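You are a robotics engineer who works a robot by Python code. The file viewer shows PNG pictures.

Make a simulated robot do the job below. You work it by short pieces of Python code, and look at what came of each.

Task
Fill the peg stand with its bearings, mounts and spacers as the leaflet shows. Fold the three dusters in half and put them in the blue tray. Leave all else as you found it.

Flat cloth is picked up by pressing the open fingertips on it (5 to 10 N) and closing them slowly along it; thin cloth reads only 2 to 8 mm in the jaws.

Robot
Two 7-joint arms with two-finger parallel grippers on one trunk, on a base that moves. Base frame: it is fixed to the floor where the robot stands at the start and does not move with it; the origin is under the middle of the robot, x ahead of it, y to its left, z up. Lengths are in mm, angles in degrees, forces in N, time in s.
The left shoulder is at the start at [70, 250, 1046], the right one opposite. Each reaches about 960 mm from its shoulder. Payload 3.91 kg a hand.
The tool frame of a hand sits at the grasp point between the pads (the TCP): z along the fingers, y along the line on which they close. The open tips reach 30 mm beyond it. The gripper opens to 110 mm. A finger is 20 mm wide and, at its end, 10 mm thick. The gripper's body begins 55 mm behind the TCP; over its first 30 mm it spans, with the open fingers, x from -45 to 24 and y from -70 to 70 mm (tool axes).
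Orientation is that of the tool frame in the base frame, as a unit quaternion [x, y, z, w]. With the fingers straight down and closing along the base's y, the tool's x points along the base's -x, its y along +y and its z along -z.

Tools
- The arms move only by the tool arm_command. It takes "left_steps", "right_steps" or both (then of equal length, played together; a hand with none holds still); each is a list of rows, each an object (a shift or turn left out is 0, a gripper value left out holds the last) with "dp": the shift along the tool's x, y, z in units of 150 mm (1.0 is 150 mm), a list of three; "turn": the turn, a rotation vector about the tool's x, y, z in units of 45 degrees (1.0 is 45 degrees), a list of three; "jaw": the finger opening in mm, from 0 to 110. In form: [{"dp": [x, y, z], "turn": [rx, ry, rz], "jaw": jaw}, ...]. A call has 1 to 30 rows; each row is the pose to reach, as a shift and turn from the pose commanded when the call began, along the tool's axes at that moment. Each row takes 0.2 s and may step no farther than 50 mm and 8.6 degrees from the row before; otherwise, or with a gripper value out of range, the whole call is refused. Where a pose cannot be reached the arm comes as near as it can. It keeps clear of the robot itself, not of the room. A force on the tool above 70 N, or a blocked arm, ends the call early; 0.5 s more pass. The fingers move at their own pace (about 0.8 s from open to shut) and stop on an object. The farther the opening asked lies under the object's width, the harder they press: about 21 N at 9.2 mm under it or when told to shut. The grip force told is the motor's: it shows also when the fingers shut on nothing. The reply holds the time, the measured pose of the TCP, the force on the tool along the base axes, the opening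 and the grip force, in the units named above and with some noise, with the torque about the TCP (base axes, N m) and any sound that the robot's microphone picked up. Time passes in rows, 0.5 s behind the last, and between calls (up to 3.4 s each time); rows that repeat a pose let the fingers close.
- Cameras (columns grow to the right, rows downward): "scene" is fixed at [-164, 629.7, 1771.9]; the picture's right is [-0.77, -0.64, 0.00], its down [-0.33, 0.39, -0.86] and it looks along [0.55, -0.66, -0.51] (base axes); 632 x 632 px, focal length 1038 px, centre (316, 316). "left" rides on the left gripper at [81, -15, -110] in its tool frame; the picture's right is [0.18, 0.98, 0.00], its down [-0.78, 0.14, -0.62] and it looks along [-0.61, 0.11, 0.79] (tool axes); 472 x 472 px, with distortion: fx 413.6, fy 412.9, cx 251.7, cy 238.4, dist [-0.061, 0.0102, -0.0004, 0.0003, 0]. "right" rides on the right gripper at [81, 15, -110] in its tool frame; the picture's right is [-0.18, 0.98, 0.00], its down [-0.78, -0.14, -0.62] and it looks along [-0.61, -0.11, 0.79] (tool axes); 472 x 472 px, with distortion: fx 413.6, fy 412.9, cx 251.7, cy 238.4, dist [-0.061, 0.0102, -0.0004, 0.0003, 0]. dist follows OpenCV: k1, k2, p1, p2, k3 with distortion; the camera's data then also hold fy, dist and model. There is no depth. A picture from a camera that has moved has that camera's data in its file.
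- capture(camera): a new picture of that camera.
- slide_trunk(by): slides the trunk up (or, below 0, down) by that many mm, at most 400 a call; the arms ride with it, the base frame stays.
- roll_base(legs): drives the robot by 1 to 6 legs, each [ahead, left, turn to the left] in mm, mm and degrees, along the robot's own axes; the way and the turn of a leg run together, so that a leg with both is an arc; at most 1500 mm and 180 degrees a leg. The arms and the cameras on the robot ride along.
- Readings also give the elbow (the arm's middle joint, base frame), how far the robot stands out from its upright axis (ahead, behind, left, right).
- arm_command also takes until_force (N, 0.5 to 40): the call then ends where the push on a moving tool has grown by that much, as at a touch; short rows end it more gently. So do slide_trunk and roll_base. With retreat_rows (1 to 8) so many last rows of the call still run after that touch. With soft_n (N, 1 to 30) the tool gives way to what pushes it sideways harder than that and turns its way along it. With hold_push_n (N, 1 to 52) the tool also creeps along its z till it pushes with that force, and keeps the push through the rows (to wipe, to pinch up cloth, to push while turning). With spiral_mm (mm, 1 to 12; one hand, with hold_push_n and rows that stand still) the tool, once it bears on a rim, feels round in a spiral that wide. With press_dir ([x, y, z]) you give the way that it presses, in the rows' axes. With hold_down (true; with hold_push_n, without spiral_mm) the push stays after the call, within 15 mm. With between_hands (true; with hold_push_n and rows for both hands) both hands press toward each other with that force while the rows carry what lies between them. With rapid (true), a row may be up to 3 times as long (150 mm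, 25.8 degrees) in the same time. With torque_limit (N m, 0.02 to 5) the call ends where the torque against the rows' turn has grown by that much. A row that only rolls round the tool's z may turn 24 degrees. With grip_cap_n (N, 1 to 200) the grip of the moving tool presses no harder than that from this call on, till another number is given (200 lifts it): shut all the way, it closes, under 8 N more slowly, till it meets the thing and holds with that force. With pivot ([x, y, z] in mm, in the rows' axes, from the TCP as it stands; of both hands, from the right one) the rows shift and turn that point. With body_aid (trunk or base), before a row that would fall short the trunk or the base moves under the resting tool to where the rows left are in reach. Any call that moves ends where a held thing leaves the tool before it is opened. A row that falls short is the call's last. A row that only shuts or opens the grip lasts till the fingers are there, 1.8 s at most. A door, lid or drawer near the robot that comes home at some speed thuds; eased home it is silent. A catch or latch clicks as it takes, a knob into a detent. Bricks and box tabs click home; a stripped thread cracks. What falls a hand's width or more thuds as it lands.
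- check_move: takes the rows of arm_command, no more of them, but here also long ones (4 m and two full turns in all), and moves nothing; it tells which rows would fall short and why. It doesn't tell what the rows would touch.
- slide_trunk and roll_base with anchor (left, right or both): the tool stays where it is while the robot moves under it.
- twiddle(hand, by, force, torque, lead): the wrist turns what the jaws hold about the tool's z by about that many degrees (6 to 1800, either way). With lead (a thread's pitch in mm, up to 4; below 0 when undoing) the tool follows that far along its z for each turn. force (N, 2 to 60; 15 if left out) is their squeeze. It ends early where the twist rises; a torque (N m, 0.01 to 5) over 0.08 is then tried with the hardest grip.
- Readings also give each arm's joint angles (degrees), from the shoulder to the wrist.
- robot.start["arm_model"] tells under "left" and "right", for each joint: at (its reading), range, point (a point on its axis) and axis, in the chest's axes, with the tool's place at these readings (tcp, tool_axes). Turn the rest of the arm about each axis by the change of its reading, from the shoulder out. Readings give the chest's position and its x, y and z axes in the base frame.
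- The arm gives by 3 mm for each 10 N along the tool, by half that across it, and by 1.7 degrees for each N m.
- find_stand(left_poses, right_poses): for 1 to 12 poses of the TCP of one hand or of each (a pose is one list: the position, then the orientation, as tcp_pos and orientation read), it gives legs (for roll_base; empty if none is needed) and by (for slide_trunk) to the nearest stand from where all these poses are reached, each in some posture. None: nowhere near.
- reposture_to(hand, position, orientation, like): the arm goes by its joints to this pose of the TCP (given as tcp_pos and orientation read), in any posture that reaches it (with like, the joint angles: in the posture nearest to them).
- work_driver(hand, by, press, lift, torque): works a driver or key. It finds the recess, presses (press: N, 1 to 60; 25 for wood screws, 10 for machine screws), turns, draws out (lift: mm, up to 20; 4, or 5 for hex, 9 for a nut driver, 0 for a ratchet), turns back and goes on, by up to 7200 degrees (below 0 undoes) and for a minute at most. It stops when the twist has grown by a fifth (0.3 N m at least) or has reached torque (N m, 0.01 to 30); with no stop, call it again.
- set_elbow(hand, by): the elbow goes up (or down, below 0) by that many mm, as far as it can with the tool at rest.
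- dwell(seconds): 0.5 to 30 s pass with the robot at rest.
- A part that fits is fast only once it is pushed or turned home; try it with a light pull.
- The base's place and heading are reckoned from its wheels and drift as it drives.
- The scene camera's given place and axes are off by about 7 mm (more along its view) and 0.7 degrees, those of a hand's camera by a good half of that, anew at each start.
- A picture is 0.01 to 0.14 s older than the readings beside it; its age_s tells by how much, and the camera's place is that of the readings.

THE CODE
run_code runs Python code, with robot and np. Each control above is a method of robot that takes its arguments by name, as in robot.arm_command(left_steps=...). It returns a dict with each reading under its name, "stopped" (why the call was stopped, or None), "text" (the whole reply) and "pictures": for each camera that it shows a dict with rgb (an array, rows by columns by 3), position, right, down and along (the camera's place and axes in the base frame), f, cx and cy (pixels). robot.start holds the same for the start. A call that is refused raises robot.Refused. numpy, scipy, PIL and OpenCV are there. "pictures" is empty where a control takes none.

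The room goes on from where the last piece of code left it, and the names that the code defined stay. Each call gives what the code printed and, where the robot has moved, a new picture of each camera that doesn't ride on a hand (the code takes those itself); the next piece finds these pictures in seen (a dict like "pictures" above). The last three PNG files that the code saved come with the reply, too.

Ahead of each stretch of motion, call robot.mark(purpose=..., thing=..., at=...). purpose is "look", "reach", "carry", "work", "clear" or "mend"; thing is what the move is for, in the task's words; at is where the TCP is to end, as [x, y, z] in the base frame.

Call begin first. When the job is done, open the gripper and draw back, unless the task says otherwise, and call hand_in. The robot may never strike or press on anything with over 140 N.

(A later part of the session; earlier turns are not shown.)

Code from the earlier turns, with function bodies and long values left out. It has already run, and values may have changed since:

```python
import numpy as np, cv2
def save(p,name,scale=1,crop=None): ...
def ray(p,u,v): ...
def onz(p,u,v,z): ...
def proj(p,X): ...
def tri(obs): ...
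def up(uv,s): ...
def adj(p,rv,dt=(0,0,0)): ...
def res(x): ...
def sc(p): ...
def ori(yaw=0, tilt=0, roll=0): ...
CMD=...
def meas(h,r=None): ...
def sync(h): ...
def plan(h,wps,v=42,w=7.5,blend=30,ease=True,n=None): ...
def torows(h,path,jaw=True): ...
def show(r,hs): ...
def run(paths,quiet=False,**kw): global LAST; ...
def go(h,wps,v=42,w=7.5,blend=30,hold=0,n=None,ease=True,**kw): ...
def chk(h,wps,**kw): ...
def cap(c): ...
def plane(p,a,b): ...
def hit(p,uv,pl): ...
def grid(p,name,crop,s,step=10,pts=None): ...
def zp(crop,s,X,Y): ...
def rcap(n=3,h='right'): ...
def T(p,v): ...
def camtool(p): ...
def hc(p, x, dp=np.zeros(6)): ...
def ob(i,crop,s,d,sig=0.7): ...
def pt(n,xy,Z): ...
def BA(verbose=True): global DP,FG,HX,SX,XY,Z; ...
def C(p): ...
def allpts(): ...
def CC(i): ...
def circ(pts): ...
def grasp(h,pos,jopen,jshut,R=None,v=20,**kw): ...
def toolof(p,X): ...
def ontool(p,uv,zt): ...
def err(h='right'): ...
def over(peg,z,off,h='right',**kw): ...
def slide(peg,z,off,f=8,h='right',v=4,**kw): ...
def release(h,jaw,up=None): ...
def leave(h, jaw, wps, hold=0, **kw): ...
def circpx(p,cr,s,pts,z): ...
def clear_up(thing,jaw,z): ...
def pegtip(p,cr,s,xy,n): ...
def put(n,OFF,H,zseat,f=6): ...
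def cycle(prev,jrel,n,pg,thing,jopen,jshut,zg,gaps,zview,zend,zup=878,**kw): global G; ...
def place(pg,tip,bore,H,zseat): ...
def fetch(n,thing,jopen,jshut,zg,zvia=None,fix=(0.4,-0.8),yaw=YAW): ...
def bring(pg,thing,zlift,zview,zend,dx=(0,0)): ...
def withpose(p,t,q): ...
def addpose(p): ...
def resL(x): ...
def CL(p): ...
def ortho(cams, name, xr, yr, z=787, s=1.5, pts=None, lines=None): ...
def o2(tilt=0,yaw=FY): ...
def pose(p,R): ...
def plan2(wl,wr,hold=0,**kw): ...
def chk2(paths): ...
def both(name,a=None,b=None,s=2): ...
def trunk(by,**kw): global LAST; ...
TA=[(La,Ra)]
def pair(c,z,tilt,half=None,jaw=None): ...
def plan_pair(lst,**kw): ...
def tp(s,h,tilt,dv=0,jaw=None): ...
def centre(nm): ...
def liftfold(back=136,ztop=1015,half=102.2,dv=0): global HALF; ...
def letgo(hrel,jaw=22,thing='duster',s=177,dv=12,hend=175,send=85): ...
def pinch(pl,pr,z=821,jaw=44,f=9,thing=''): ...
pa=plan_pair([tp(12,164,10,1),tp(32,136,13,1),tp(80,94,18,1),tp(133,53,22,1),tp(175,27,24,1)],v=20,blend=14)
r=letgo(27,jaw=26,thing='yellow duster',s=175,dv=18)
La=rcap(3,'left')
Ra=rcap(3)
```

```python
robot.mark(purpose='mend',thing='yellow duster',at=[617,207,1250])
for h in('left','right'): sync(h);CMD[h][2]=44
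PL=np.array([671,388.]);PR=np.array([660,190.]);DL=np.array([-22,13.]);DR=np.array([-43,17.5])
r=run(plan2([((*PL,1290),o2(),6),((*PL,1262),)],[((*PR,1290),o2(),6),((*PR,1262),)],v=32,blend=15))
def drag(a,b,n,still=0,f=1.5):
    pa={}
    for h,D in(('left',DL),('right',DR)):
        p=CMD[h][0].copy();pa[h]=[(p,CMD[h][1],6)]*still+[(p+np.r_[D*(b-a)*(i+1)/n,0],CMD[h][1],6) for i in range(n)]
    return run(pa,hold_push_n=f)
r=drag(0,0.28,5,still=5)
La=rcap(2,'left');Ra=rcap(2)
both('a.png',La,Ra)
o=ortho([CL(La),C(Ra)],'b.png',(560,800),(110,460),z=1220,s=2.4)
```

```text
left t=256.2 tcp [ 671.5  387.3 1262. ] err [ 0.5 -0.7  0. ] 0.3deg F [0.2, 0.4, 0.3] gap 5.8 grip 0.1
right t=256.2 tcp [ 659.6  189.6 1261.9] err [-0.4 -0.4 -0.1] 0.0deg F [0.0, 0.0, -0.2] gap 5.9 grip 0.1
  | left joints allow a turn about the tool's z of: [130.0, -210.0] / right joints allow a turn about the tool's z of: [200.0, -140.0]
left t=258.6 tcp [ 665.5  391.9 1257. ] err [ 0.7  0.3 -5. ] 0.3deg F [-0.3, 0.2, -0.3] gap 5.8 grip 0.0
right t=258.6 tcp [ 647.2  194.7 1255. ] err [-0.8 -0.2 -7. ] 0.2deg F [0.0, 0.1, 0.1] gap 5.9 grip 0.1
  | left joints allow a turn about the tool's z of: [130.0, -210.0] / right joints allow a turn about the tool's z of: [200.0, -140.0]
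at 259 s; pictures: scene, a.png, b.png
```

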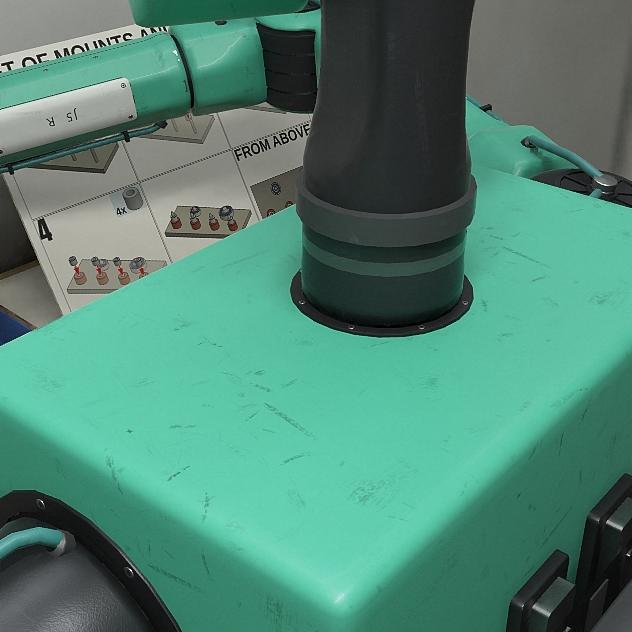

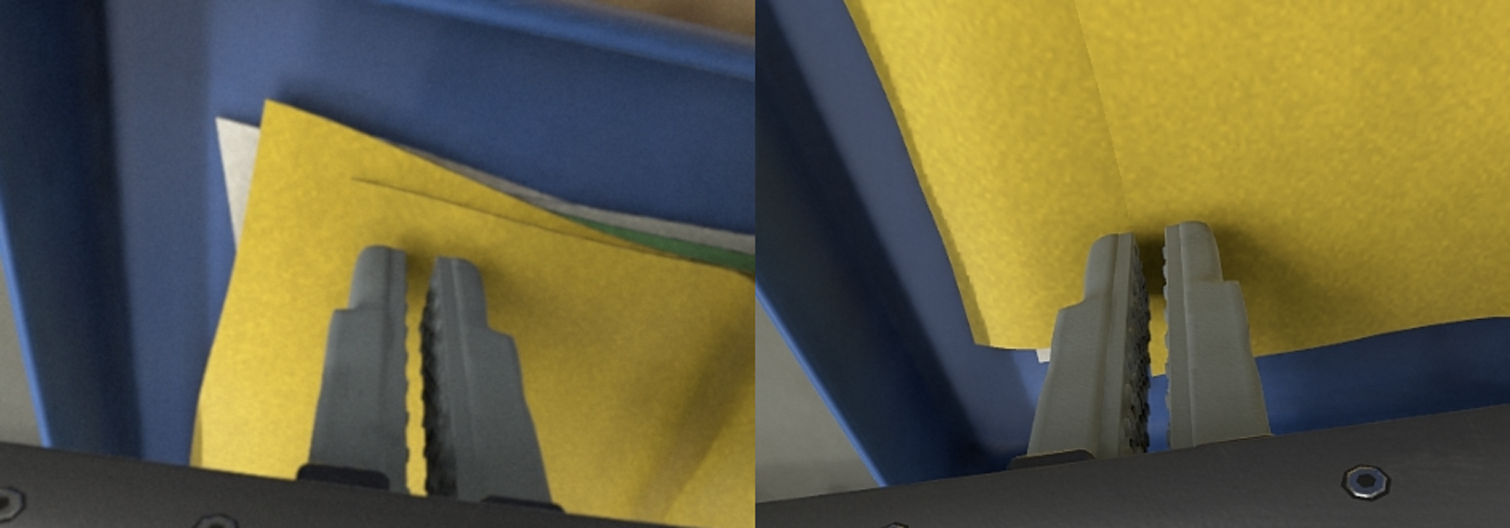

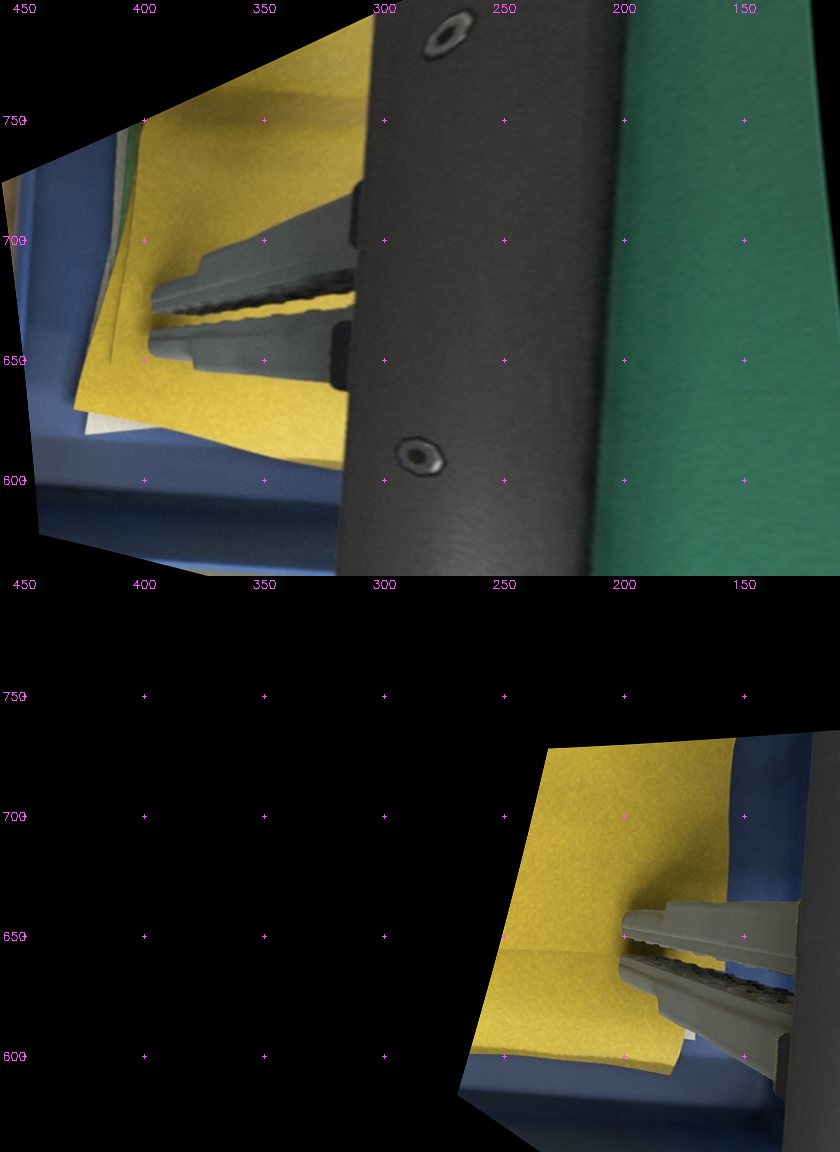

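```python
zl,zr=meas('left')[0][2],meas('right')[0][2]
r=run(plan2([((*PL,zl),o2(),6)],[((*PR,zr),o2(),6)],v=8,ease=False))
r=run({h:[(CMD[h][0],CMD[h][1],6)]*10 for h in('left','right')},hold_push_n=2)
La=rcap(2,'left');Ra=rcap(2)
both('a.png',La,Ra)
```

```text
left t=259.5 tcp [ 671.   387.6 1257. ] err [ 0.  -0.4  0. ] 0.3deg F [-0.3, 0.1, -0.1] gap 5.8 grip 0.1
right t=259.5 tcp [ 660.7  190.1 1255.3] err [0.7 0.1 0.3] 0.0deg F [-0.1, 0.2, -0.2] gap 5.9 grip 0.1
  | left joints allow a turn about the tool's z of: [130.0, -210.0] / right joints allow a turn about the tool's z of: [200.0, -140.0]
left t=261.8 tcp [ 670.3  387.7 1249.2] err [-0.7 -0.3 -7.8] 0.2deg F [0.3, 0.2, 0.1] gap 5.8 grip 0.0
right t=261.8 tcp [ 659.8  190.7 1247. ] err [-0.2  0.7 -8. ] 0.0deg F [0.1, -0.3, 1.5] gap 5.8 grip 0.0
  | left joints allow a turn about the tool's z of: [130.0, -210.0] / right joints allow a turn about the tool's z of: [200.0, -140.0]
at 262 s; pictures: scene, a.png
```

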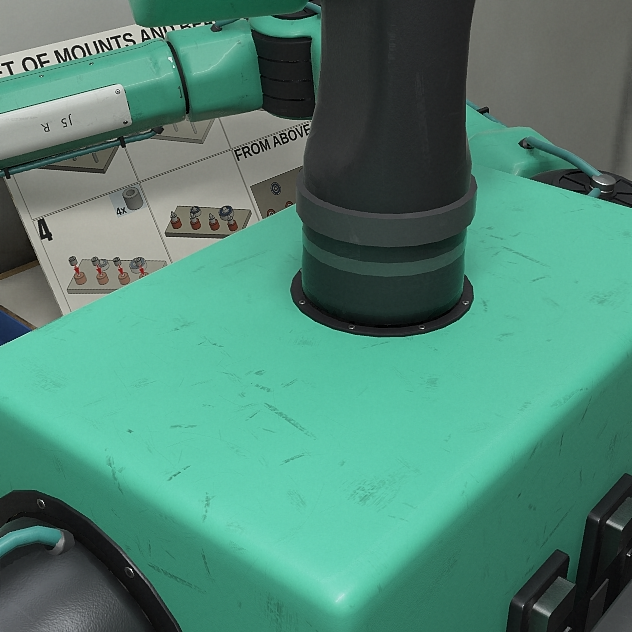

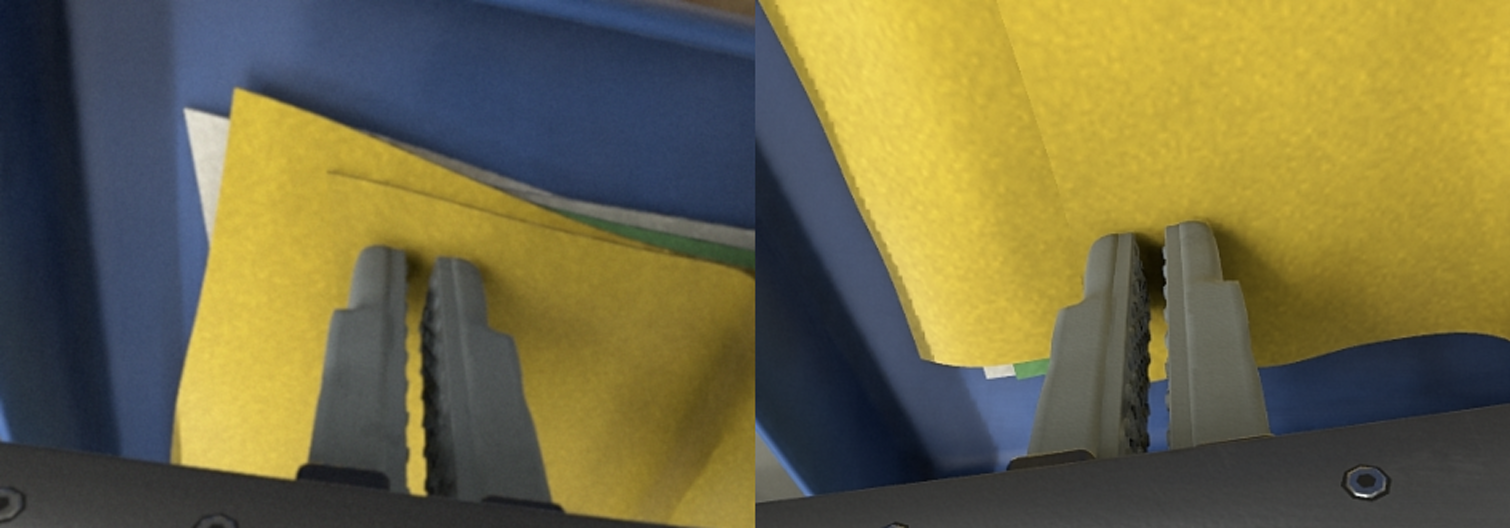

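```python
r=drag(0,0.28,5,still=6,f=1.5)
La=rcap(2,'left');Ra=rcap(2)
both('a.png',La,Ra)
o=ortho([CL(La),C(Ra)],'b.png',(560,800),(110,460),z=1216,s=2.4)
```

```text
left t=264.5 tcp [ 664.7  391.2 1245.1] err [ 0.6 -0.1 -4.1] 0.0deg F [1.1, -0.2, 1.1] gap 5.6 grip 0.1
right t=264.5 tcp [ 648.2  194.9 1246.7] err [ 0.4 -0.7 -0.3] 0.1deg F [1.4, 0.0, 1.7] gap 5.8 grip 0.1
  | left joints allow a turn about the tool's z of: [130.0, -200.0] / right joints allow a turn about the tool's z of: [200.0, -140.0]
at 265 s; pictures: scene, a.png, b.png
```

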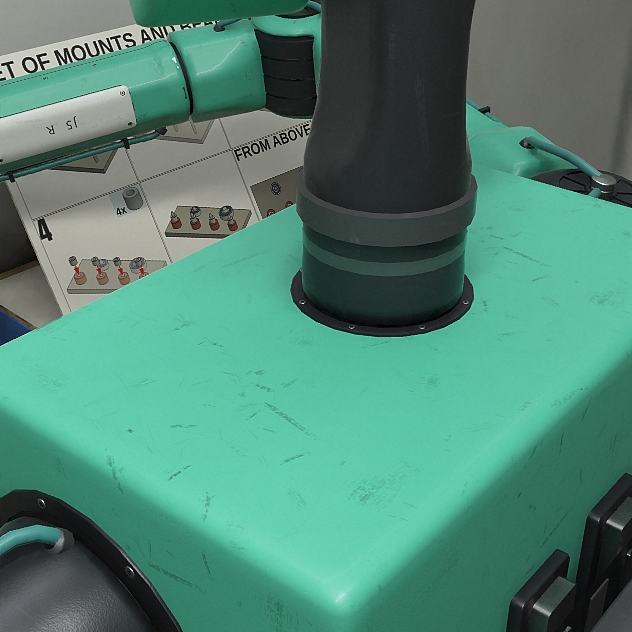

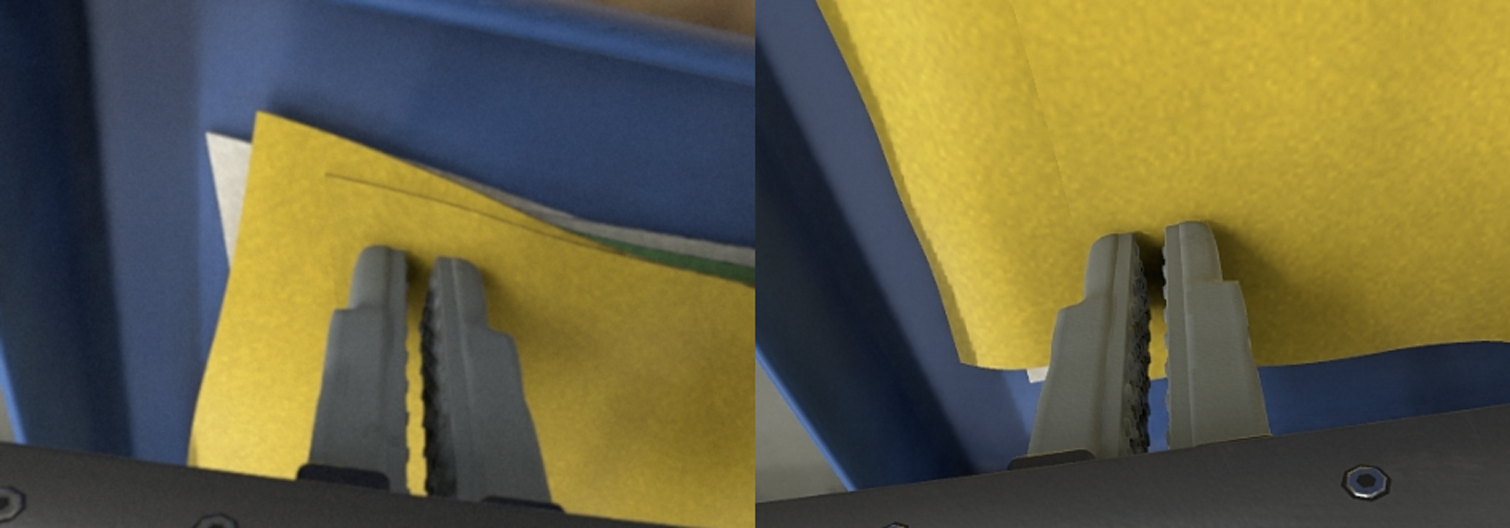

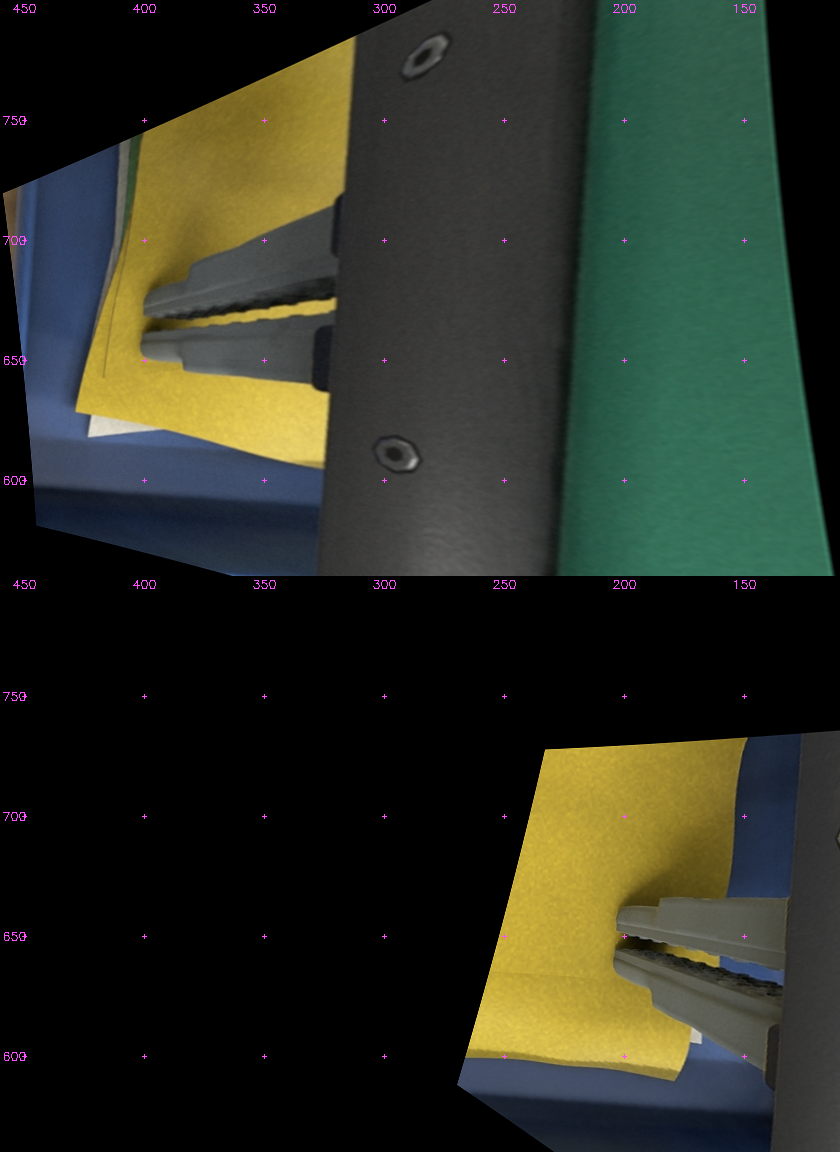

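```python
r=drag(0.28,1.0,11,still=0,f=1.5)
La=rcap(2,'left');Ra=rcap(2)
both('a.png',La,Ra)
o=ortho([CL(La),C(Ra)],'b.png',(560,800),(110,460),z=1216,s=2.4)
```

```text
left t=267.2 tcp [ 649.1  400.7 1244.7] err [ 0.2  0.1 -0.4] 0.0deg F [1.1, -0.1, 1.7] gap 5.8 grip 0.1
right t=267.2 tcp [ 617.1  207.7 1246.1] err [-0.1  0.2 -0.6] 0.4deg F [0.6, -0.4, 1.3] gap 6.1 grip 0.1
  | left joints allow a turn about the tool's z of: [130.0, -200.0] / right joints allow a turn about the tool's z of: [190.0, -150.0]
at 267 s; pictures: scene, a.png, b.png
```

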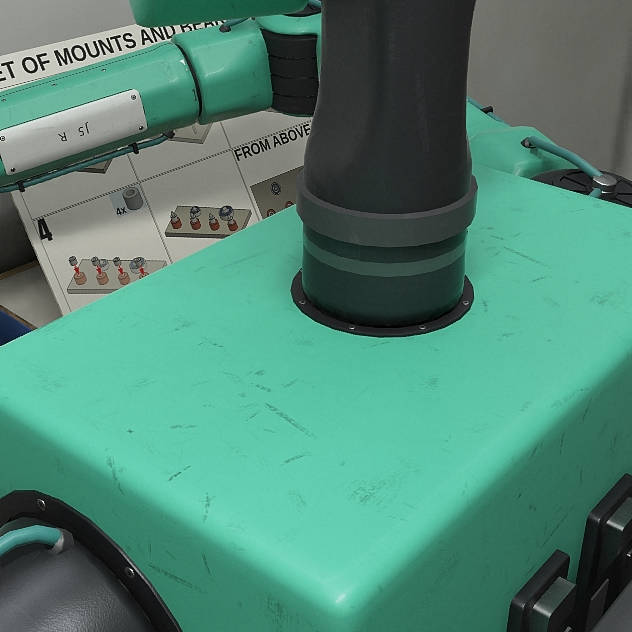

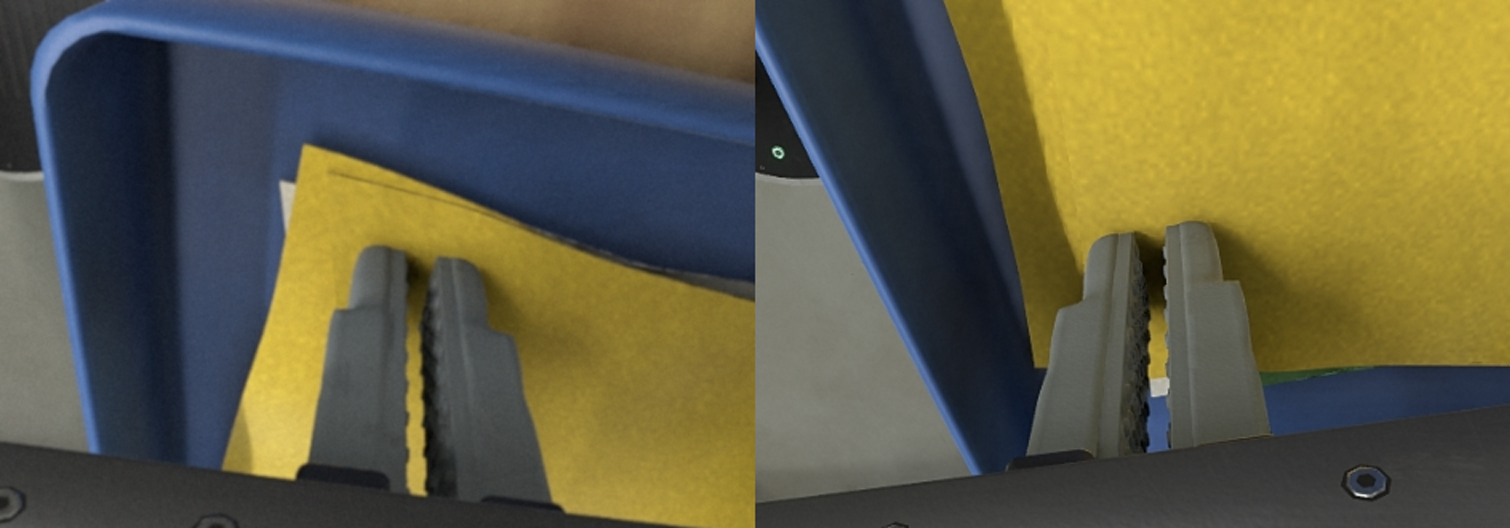

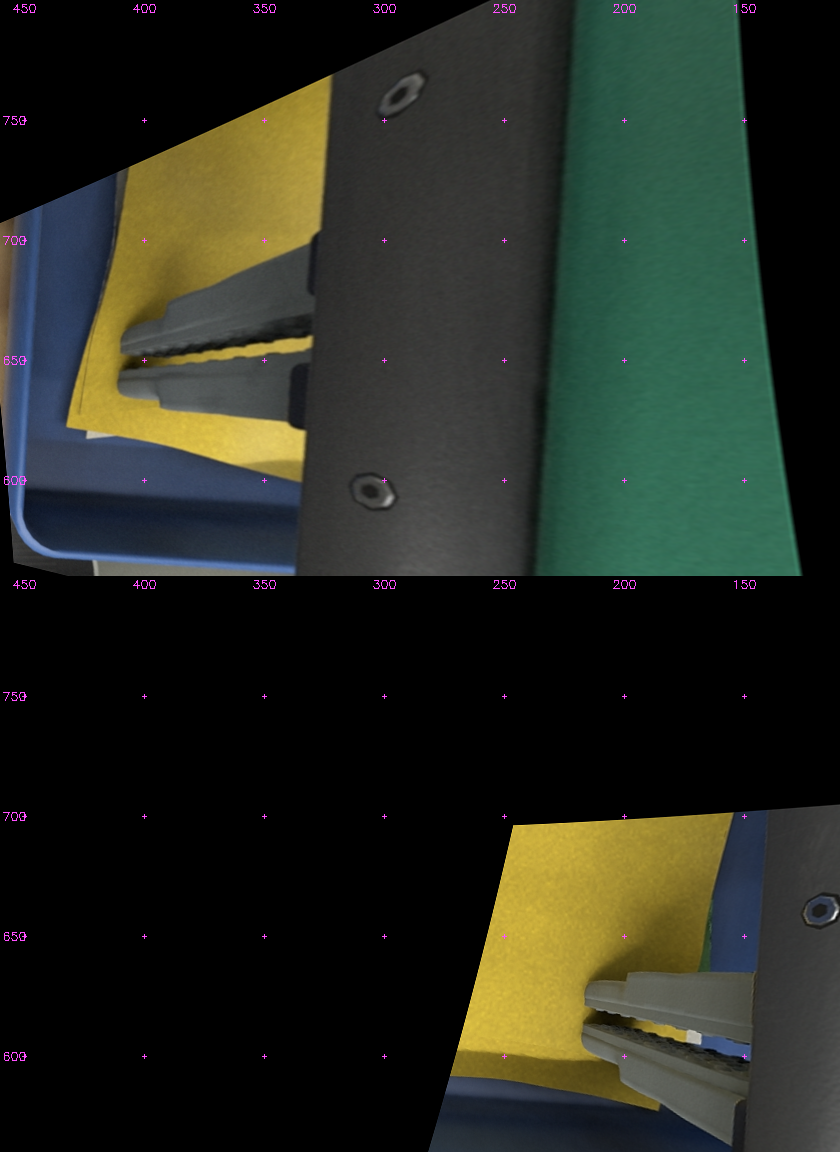

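```python
robot.mark(purpose='clear',thing='yellow duster',at=[640,215,1440])
a=CMD['left'][0].copy();b=CMD['right'][0].copy()
for h in('left','right'): CMD[h][2]=6
r=run(plan2([(a+[0,0,45],o2(),6),((655,415,1440),o2(3),100)],[(b+[0,0,45],o2(),6),((640,212,1440),o2(3),100)],v=34,blend=20))
La=rcap(3,'left');Ra=rcap(3)
both('a.png',La,Ra)
o=ortho([CL(La),C(Ra)],'b.png',(550,840),(80,480),z=1216,s=2)
grid(La,'c.png',(110,0,450,320),3,20)
```

```text
left t=269.1 tcp [ 655.5  414.6 1439.9] err [ 0.5 -0.4 -0.1] 0.5deg F [0.2, 0.0, 0.1] gap 99.5 grip 0.2
right t=269.1 tcp [ 641.   212.2 1439.8] err [ 1.   0.2 -0.2] 0.3deg F [-0.1, 0.0, -0.4] gap 100.5 grip 0.1
  | left joints allow a turn about the tool's z of: [130.0, -210.0] / right joints allow a turn about the tool's z of: [220.0, -150.0]
at 269 s; pictures: scene, a.png, b.png, c.png
```

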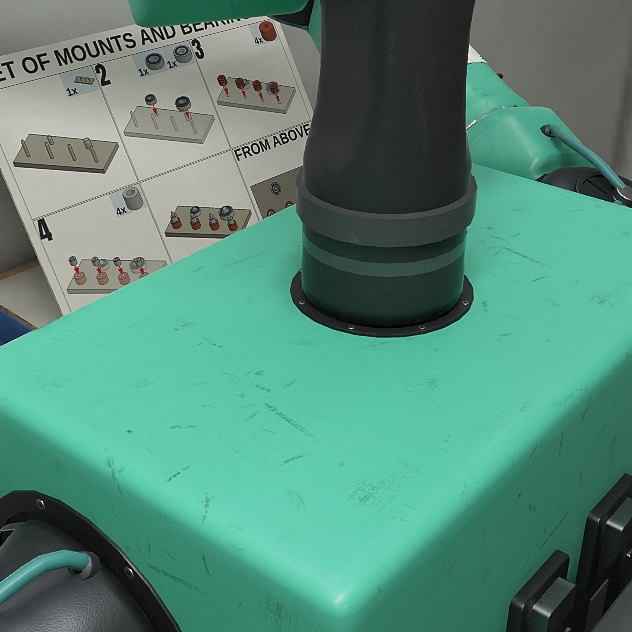

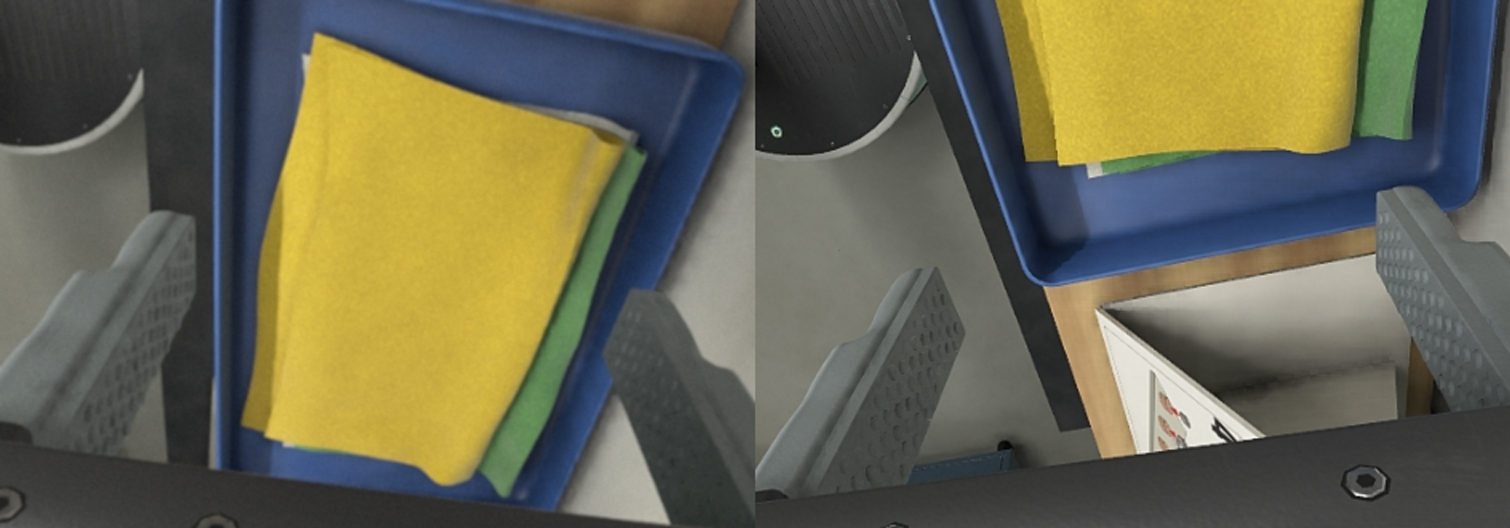

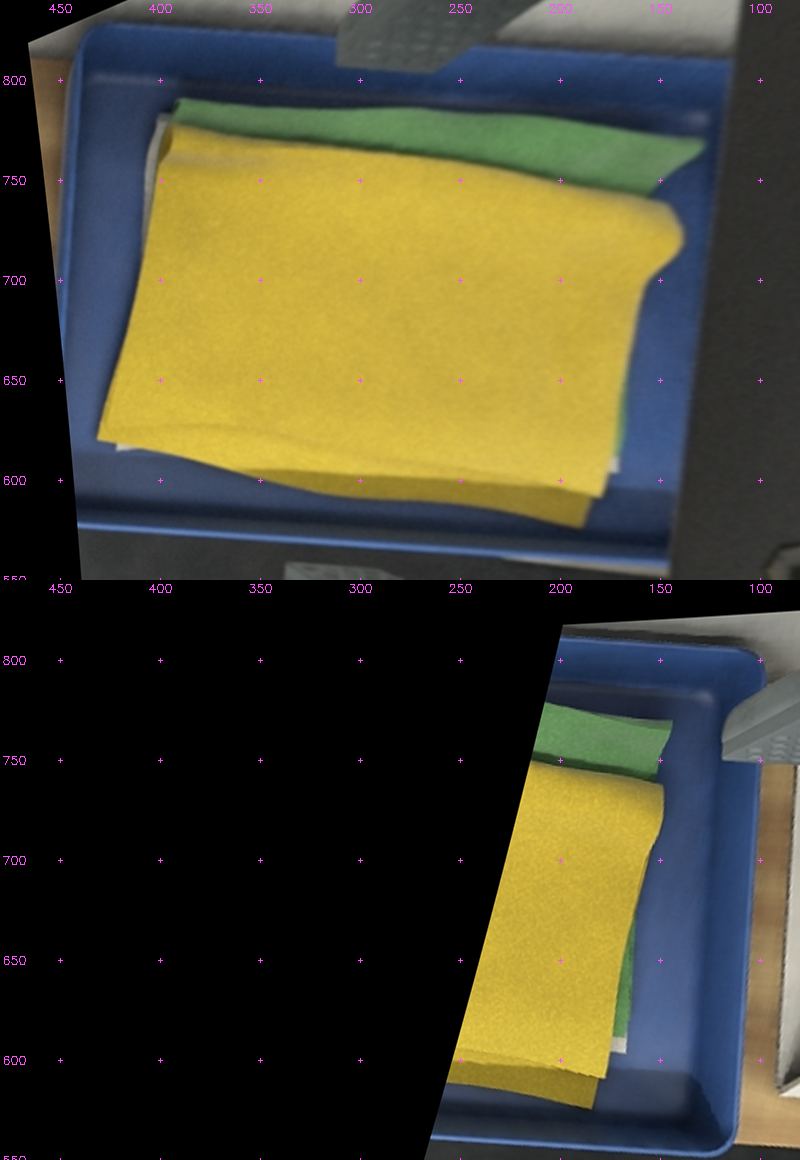

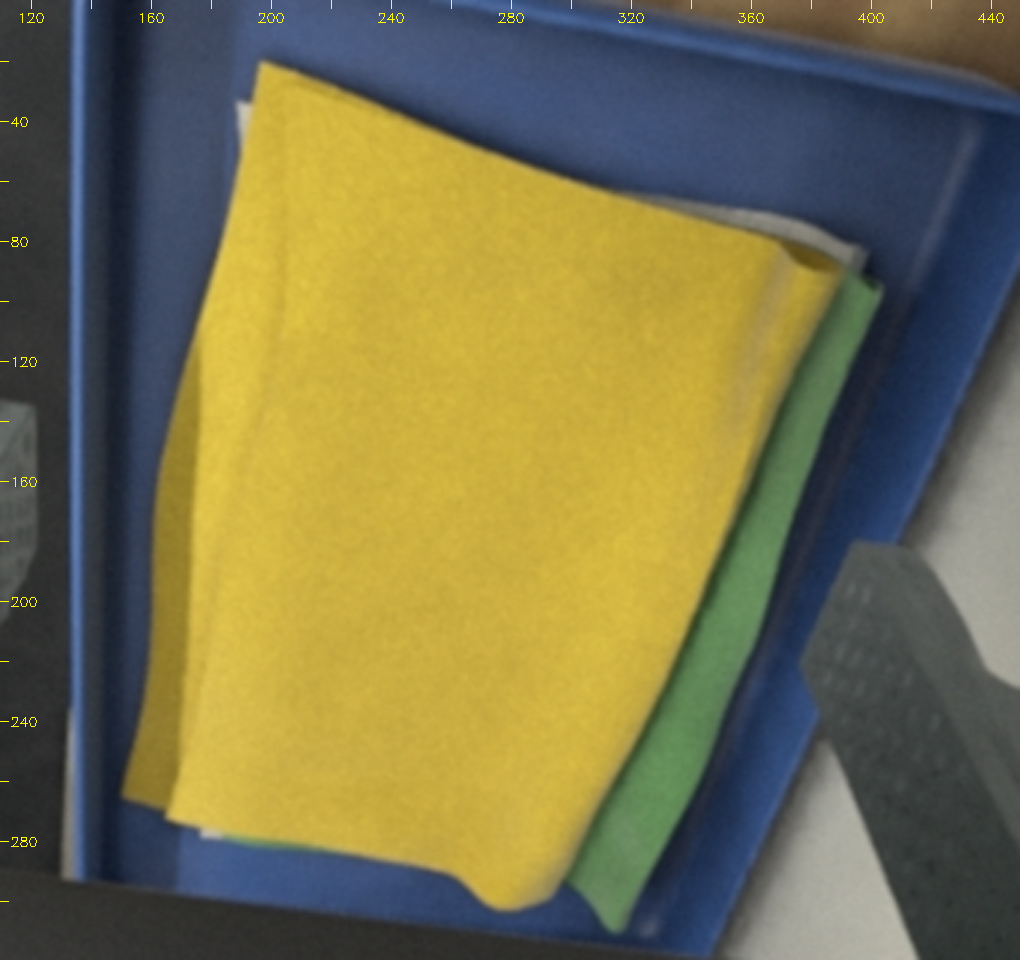

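```python
print('green crease corner',tri([(CL(La),315,310),(C(Ra),404,86)]))
print('yellow loop',tri([(CL(La),279,303),(C(Ra),353,96)]))
print('yellow top R',tri([(CL(La),165,273),(C(Ra),190,103)]),'bottom R',tri([(CL(La),150,265.5),(C(Ra),170,101)]))
grid(Ra,'a.png',(150,40,440,140),5,10)
o=ortho([C(TA[1][1]),C(Ra)],'b.png',(540,820),(60,260),z=1253,s=2)
```

```text
green crease corner (array([ 757.8,  155.5, 1240.1]), [0.7, 0.7])
yellow loop (array([ 719.5,  153.6, 1229.9]), [0.3, 0.3])
yellow top R (array([ 591.3,  177.1, 1214. ]), [0.1, 0.1]) bottom R (array([ 574.5,  181.1, 1207.4]), [0.0, 0.0])
at 269 s; pictures: a.png, b.png
```

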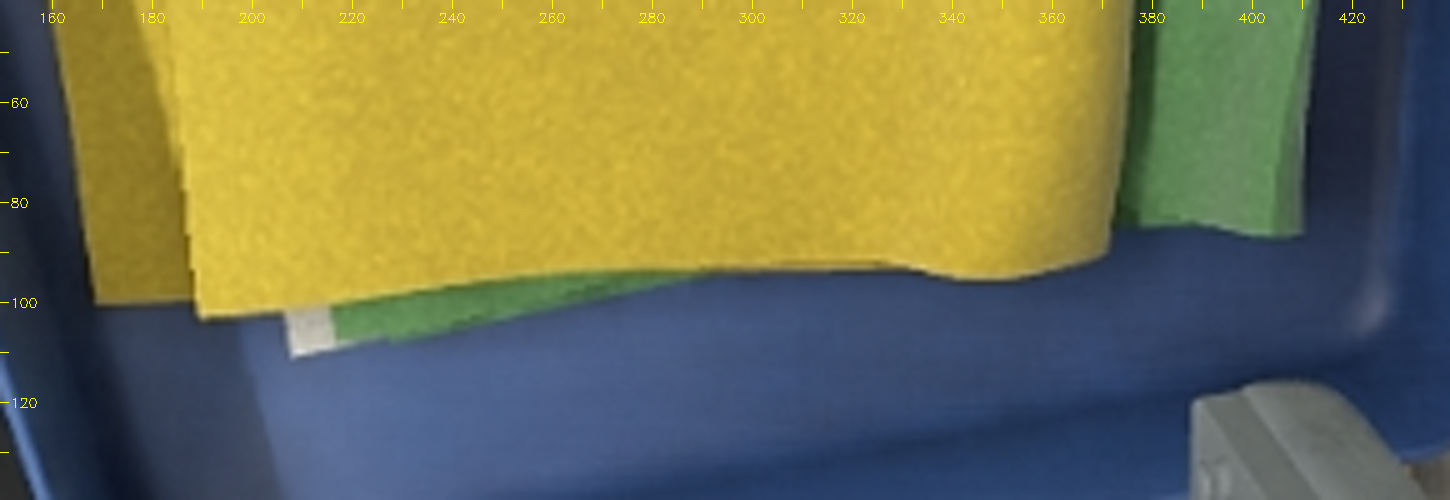

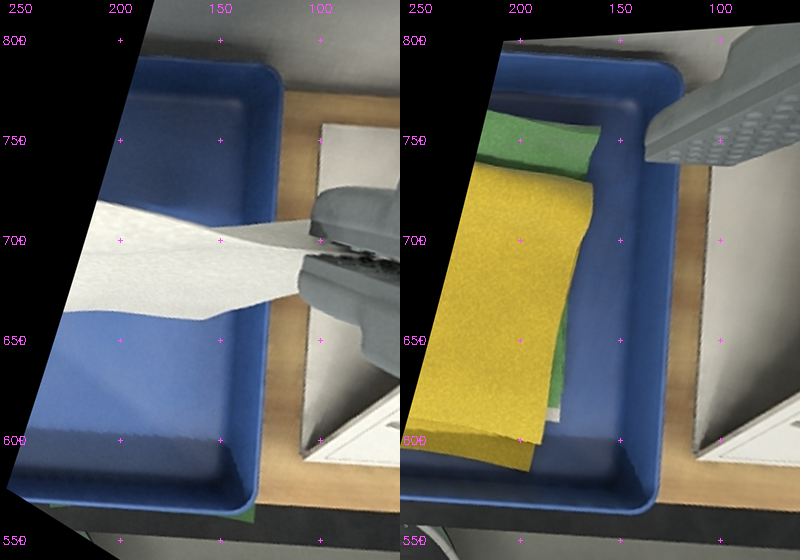

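```python
robot.mark(purpose='clear',thing='dusters in the blue tray',at=[425,130,1400])
for h in('left','right'): sync(h);CMD[h][2]=100
pa=plan2([((445,430,1400),o2(0),110)],[((520,200,1425),o2(0),110),((430,130,1400),)],v=36,blend=50)
r=run(pa)
La=rcap(3,'left');Ra=rcap(3)
both('a.png',La,Ra)
uv=proj(C(Ra),[505,-240,805]);print(uv)
u,v=[int(a) for a in uv];grid(Ra,'b.png',(max(0,u-90),max(0,v-100),min(472,u+90),min(472,v+80)),5,20)
```

```text
left t=271.8 tcp [ 444.2  428.6 1399.5] err [-0.8 -1.4 -0.5] 0.3deg F [0.1, 0.1, -0.2] gap 109.4 grip 0.1
right t=271.8 tcp [ 428.6  130.5 1398.9] err [-1.4  0.5 -1.1] 0.3deg F [0.2, 0.2, -0.5] gap 107.5 grip 0.0
  | left joints allow a turn about the tool's z of: [160.0, -190.0] / right joints allow a turn about the tool's z of: [200.0, -170.0]
[336.3 178.4]
at 272 s; pictures: scene, a.png, b.png
```

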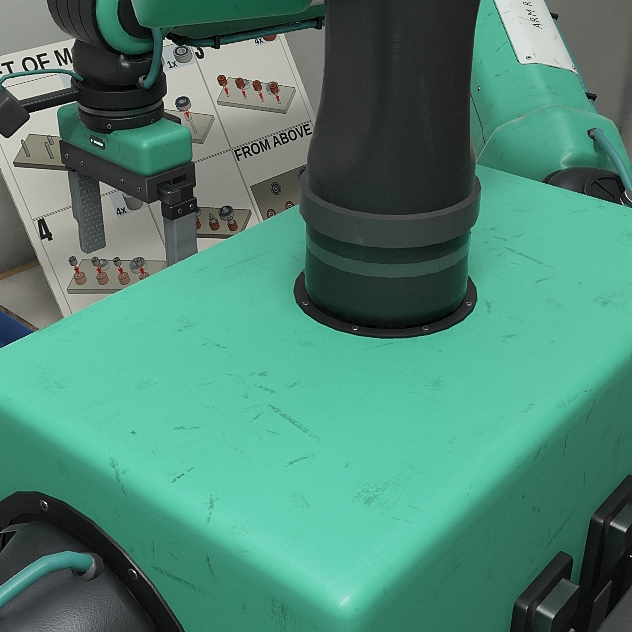

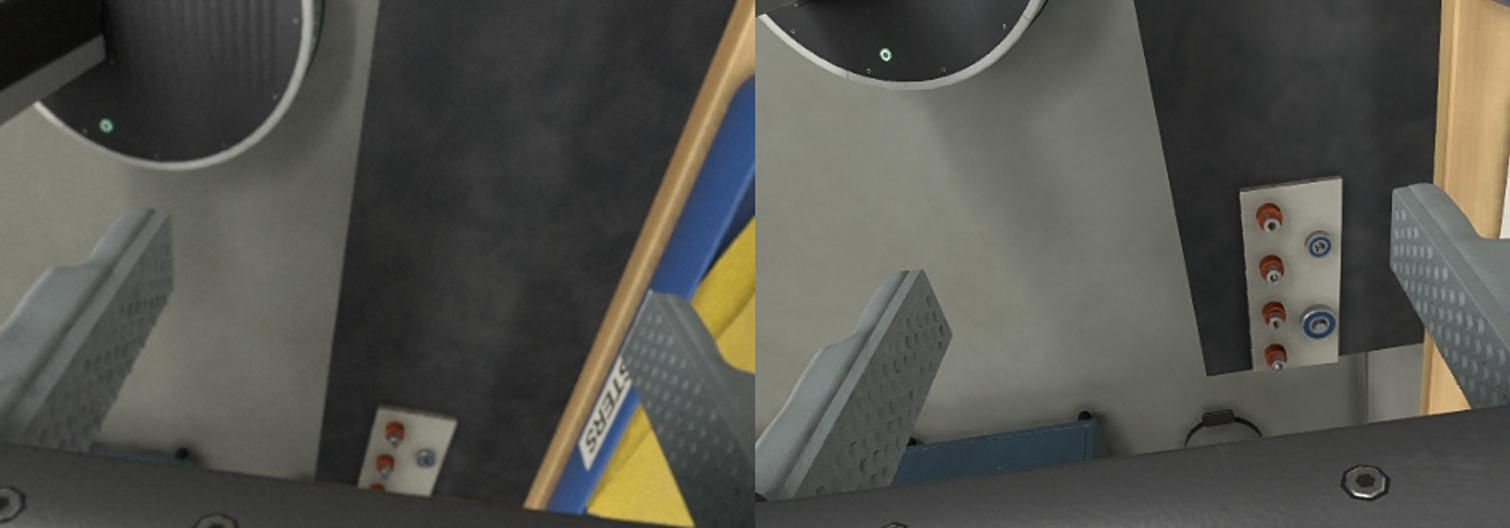

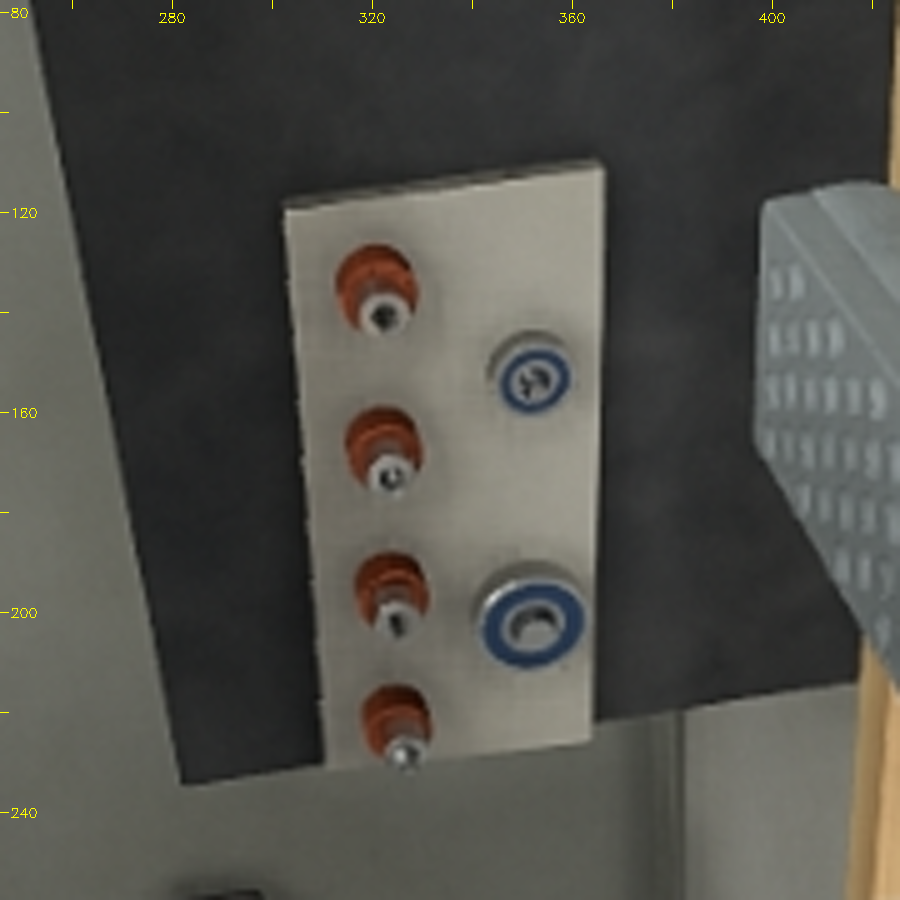

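Request:
hand_in()

```text
Handed in.
```

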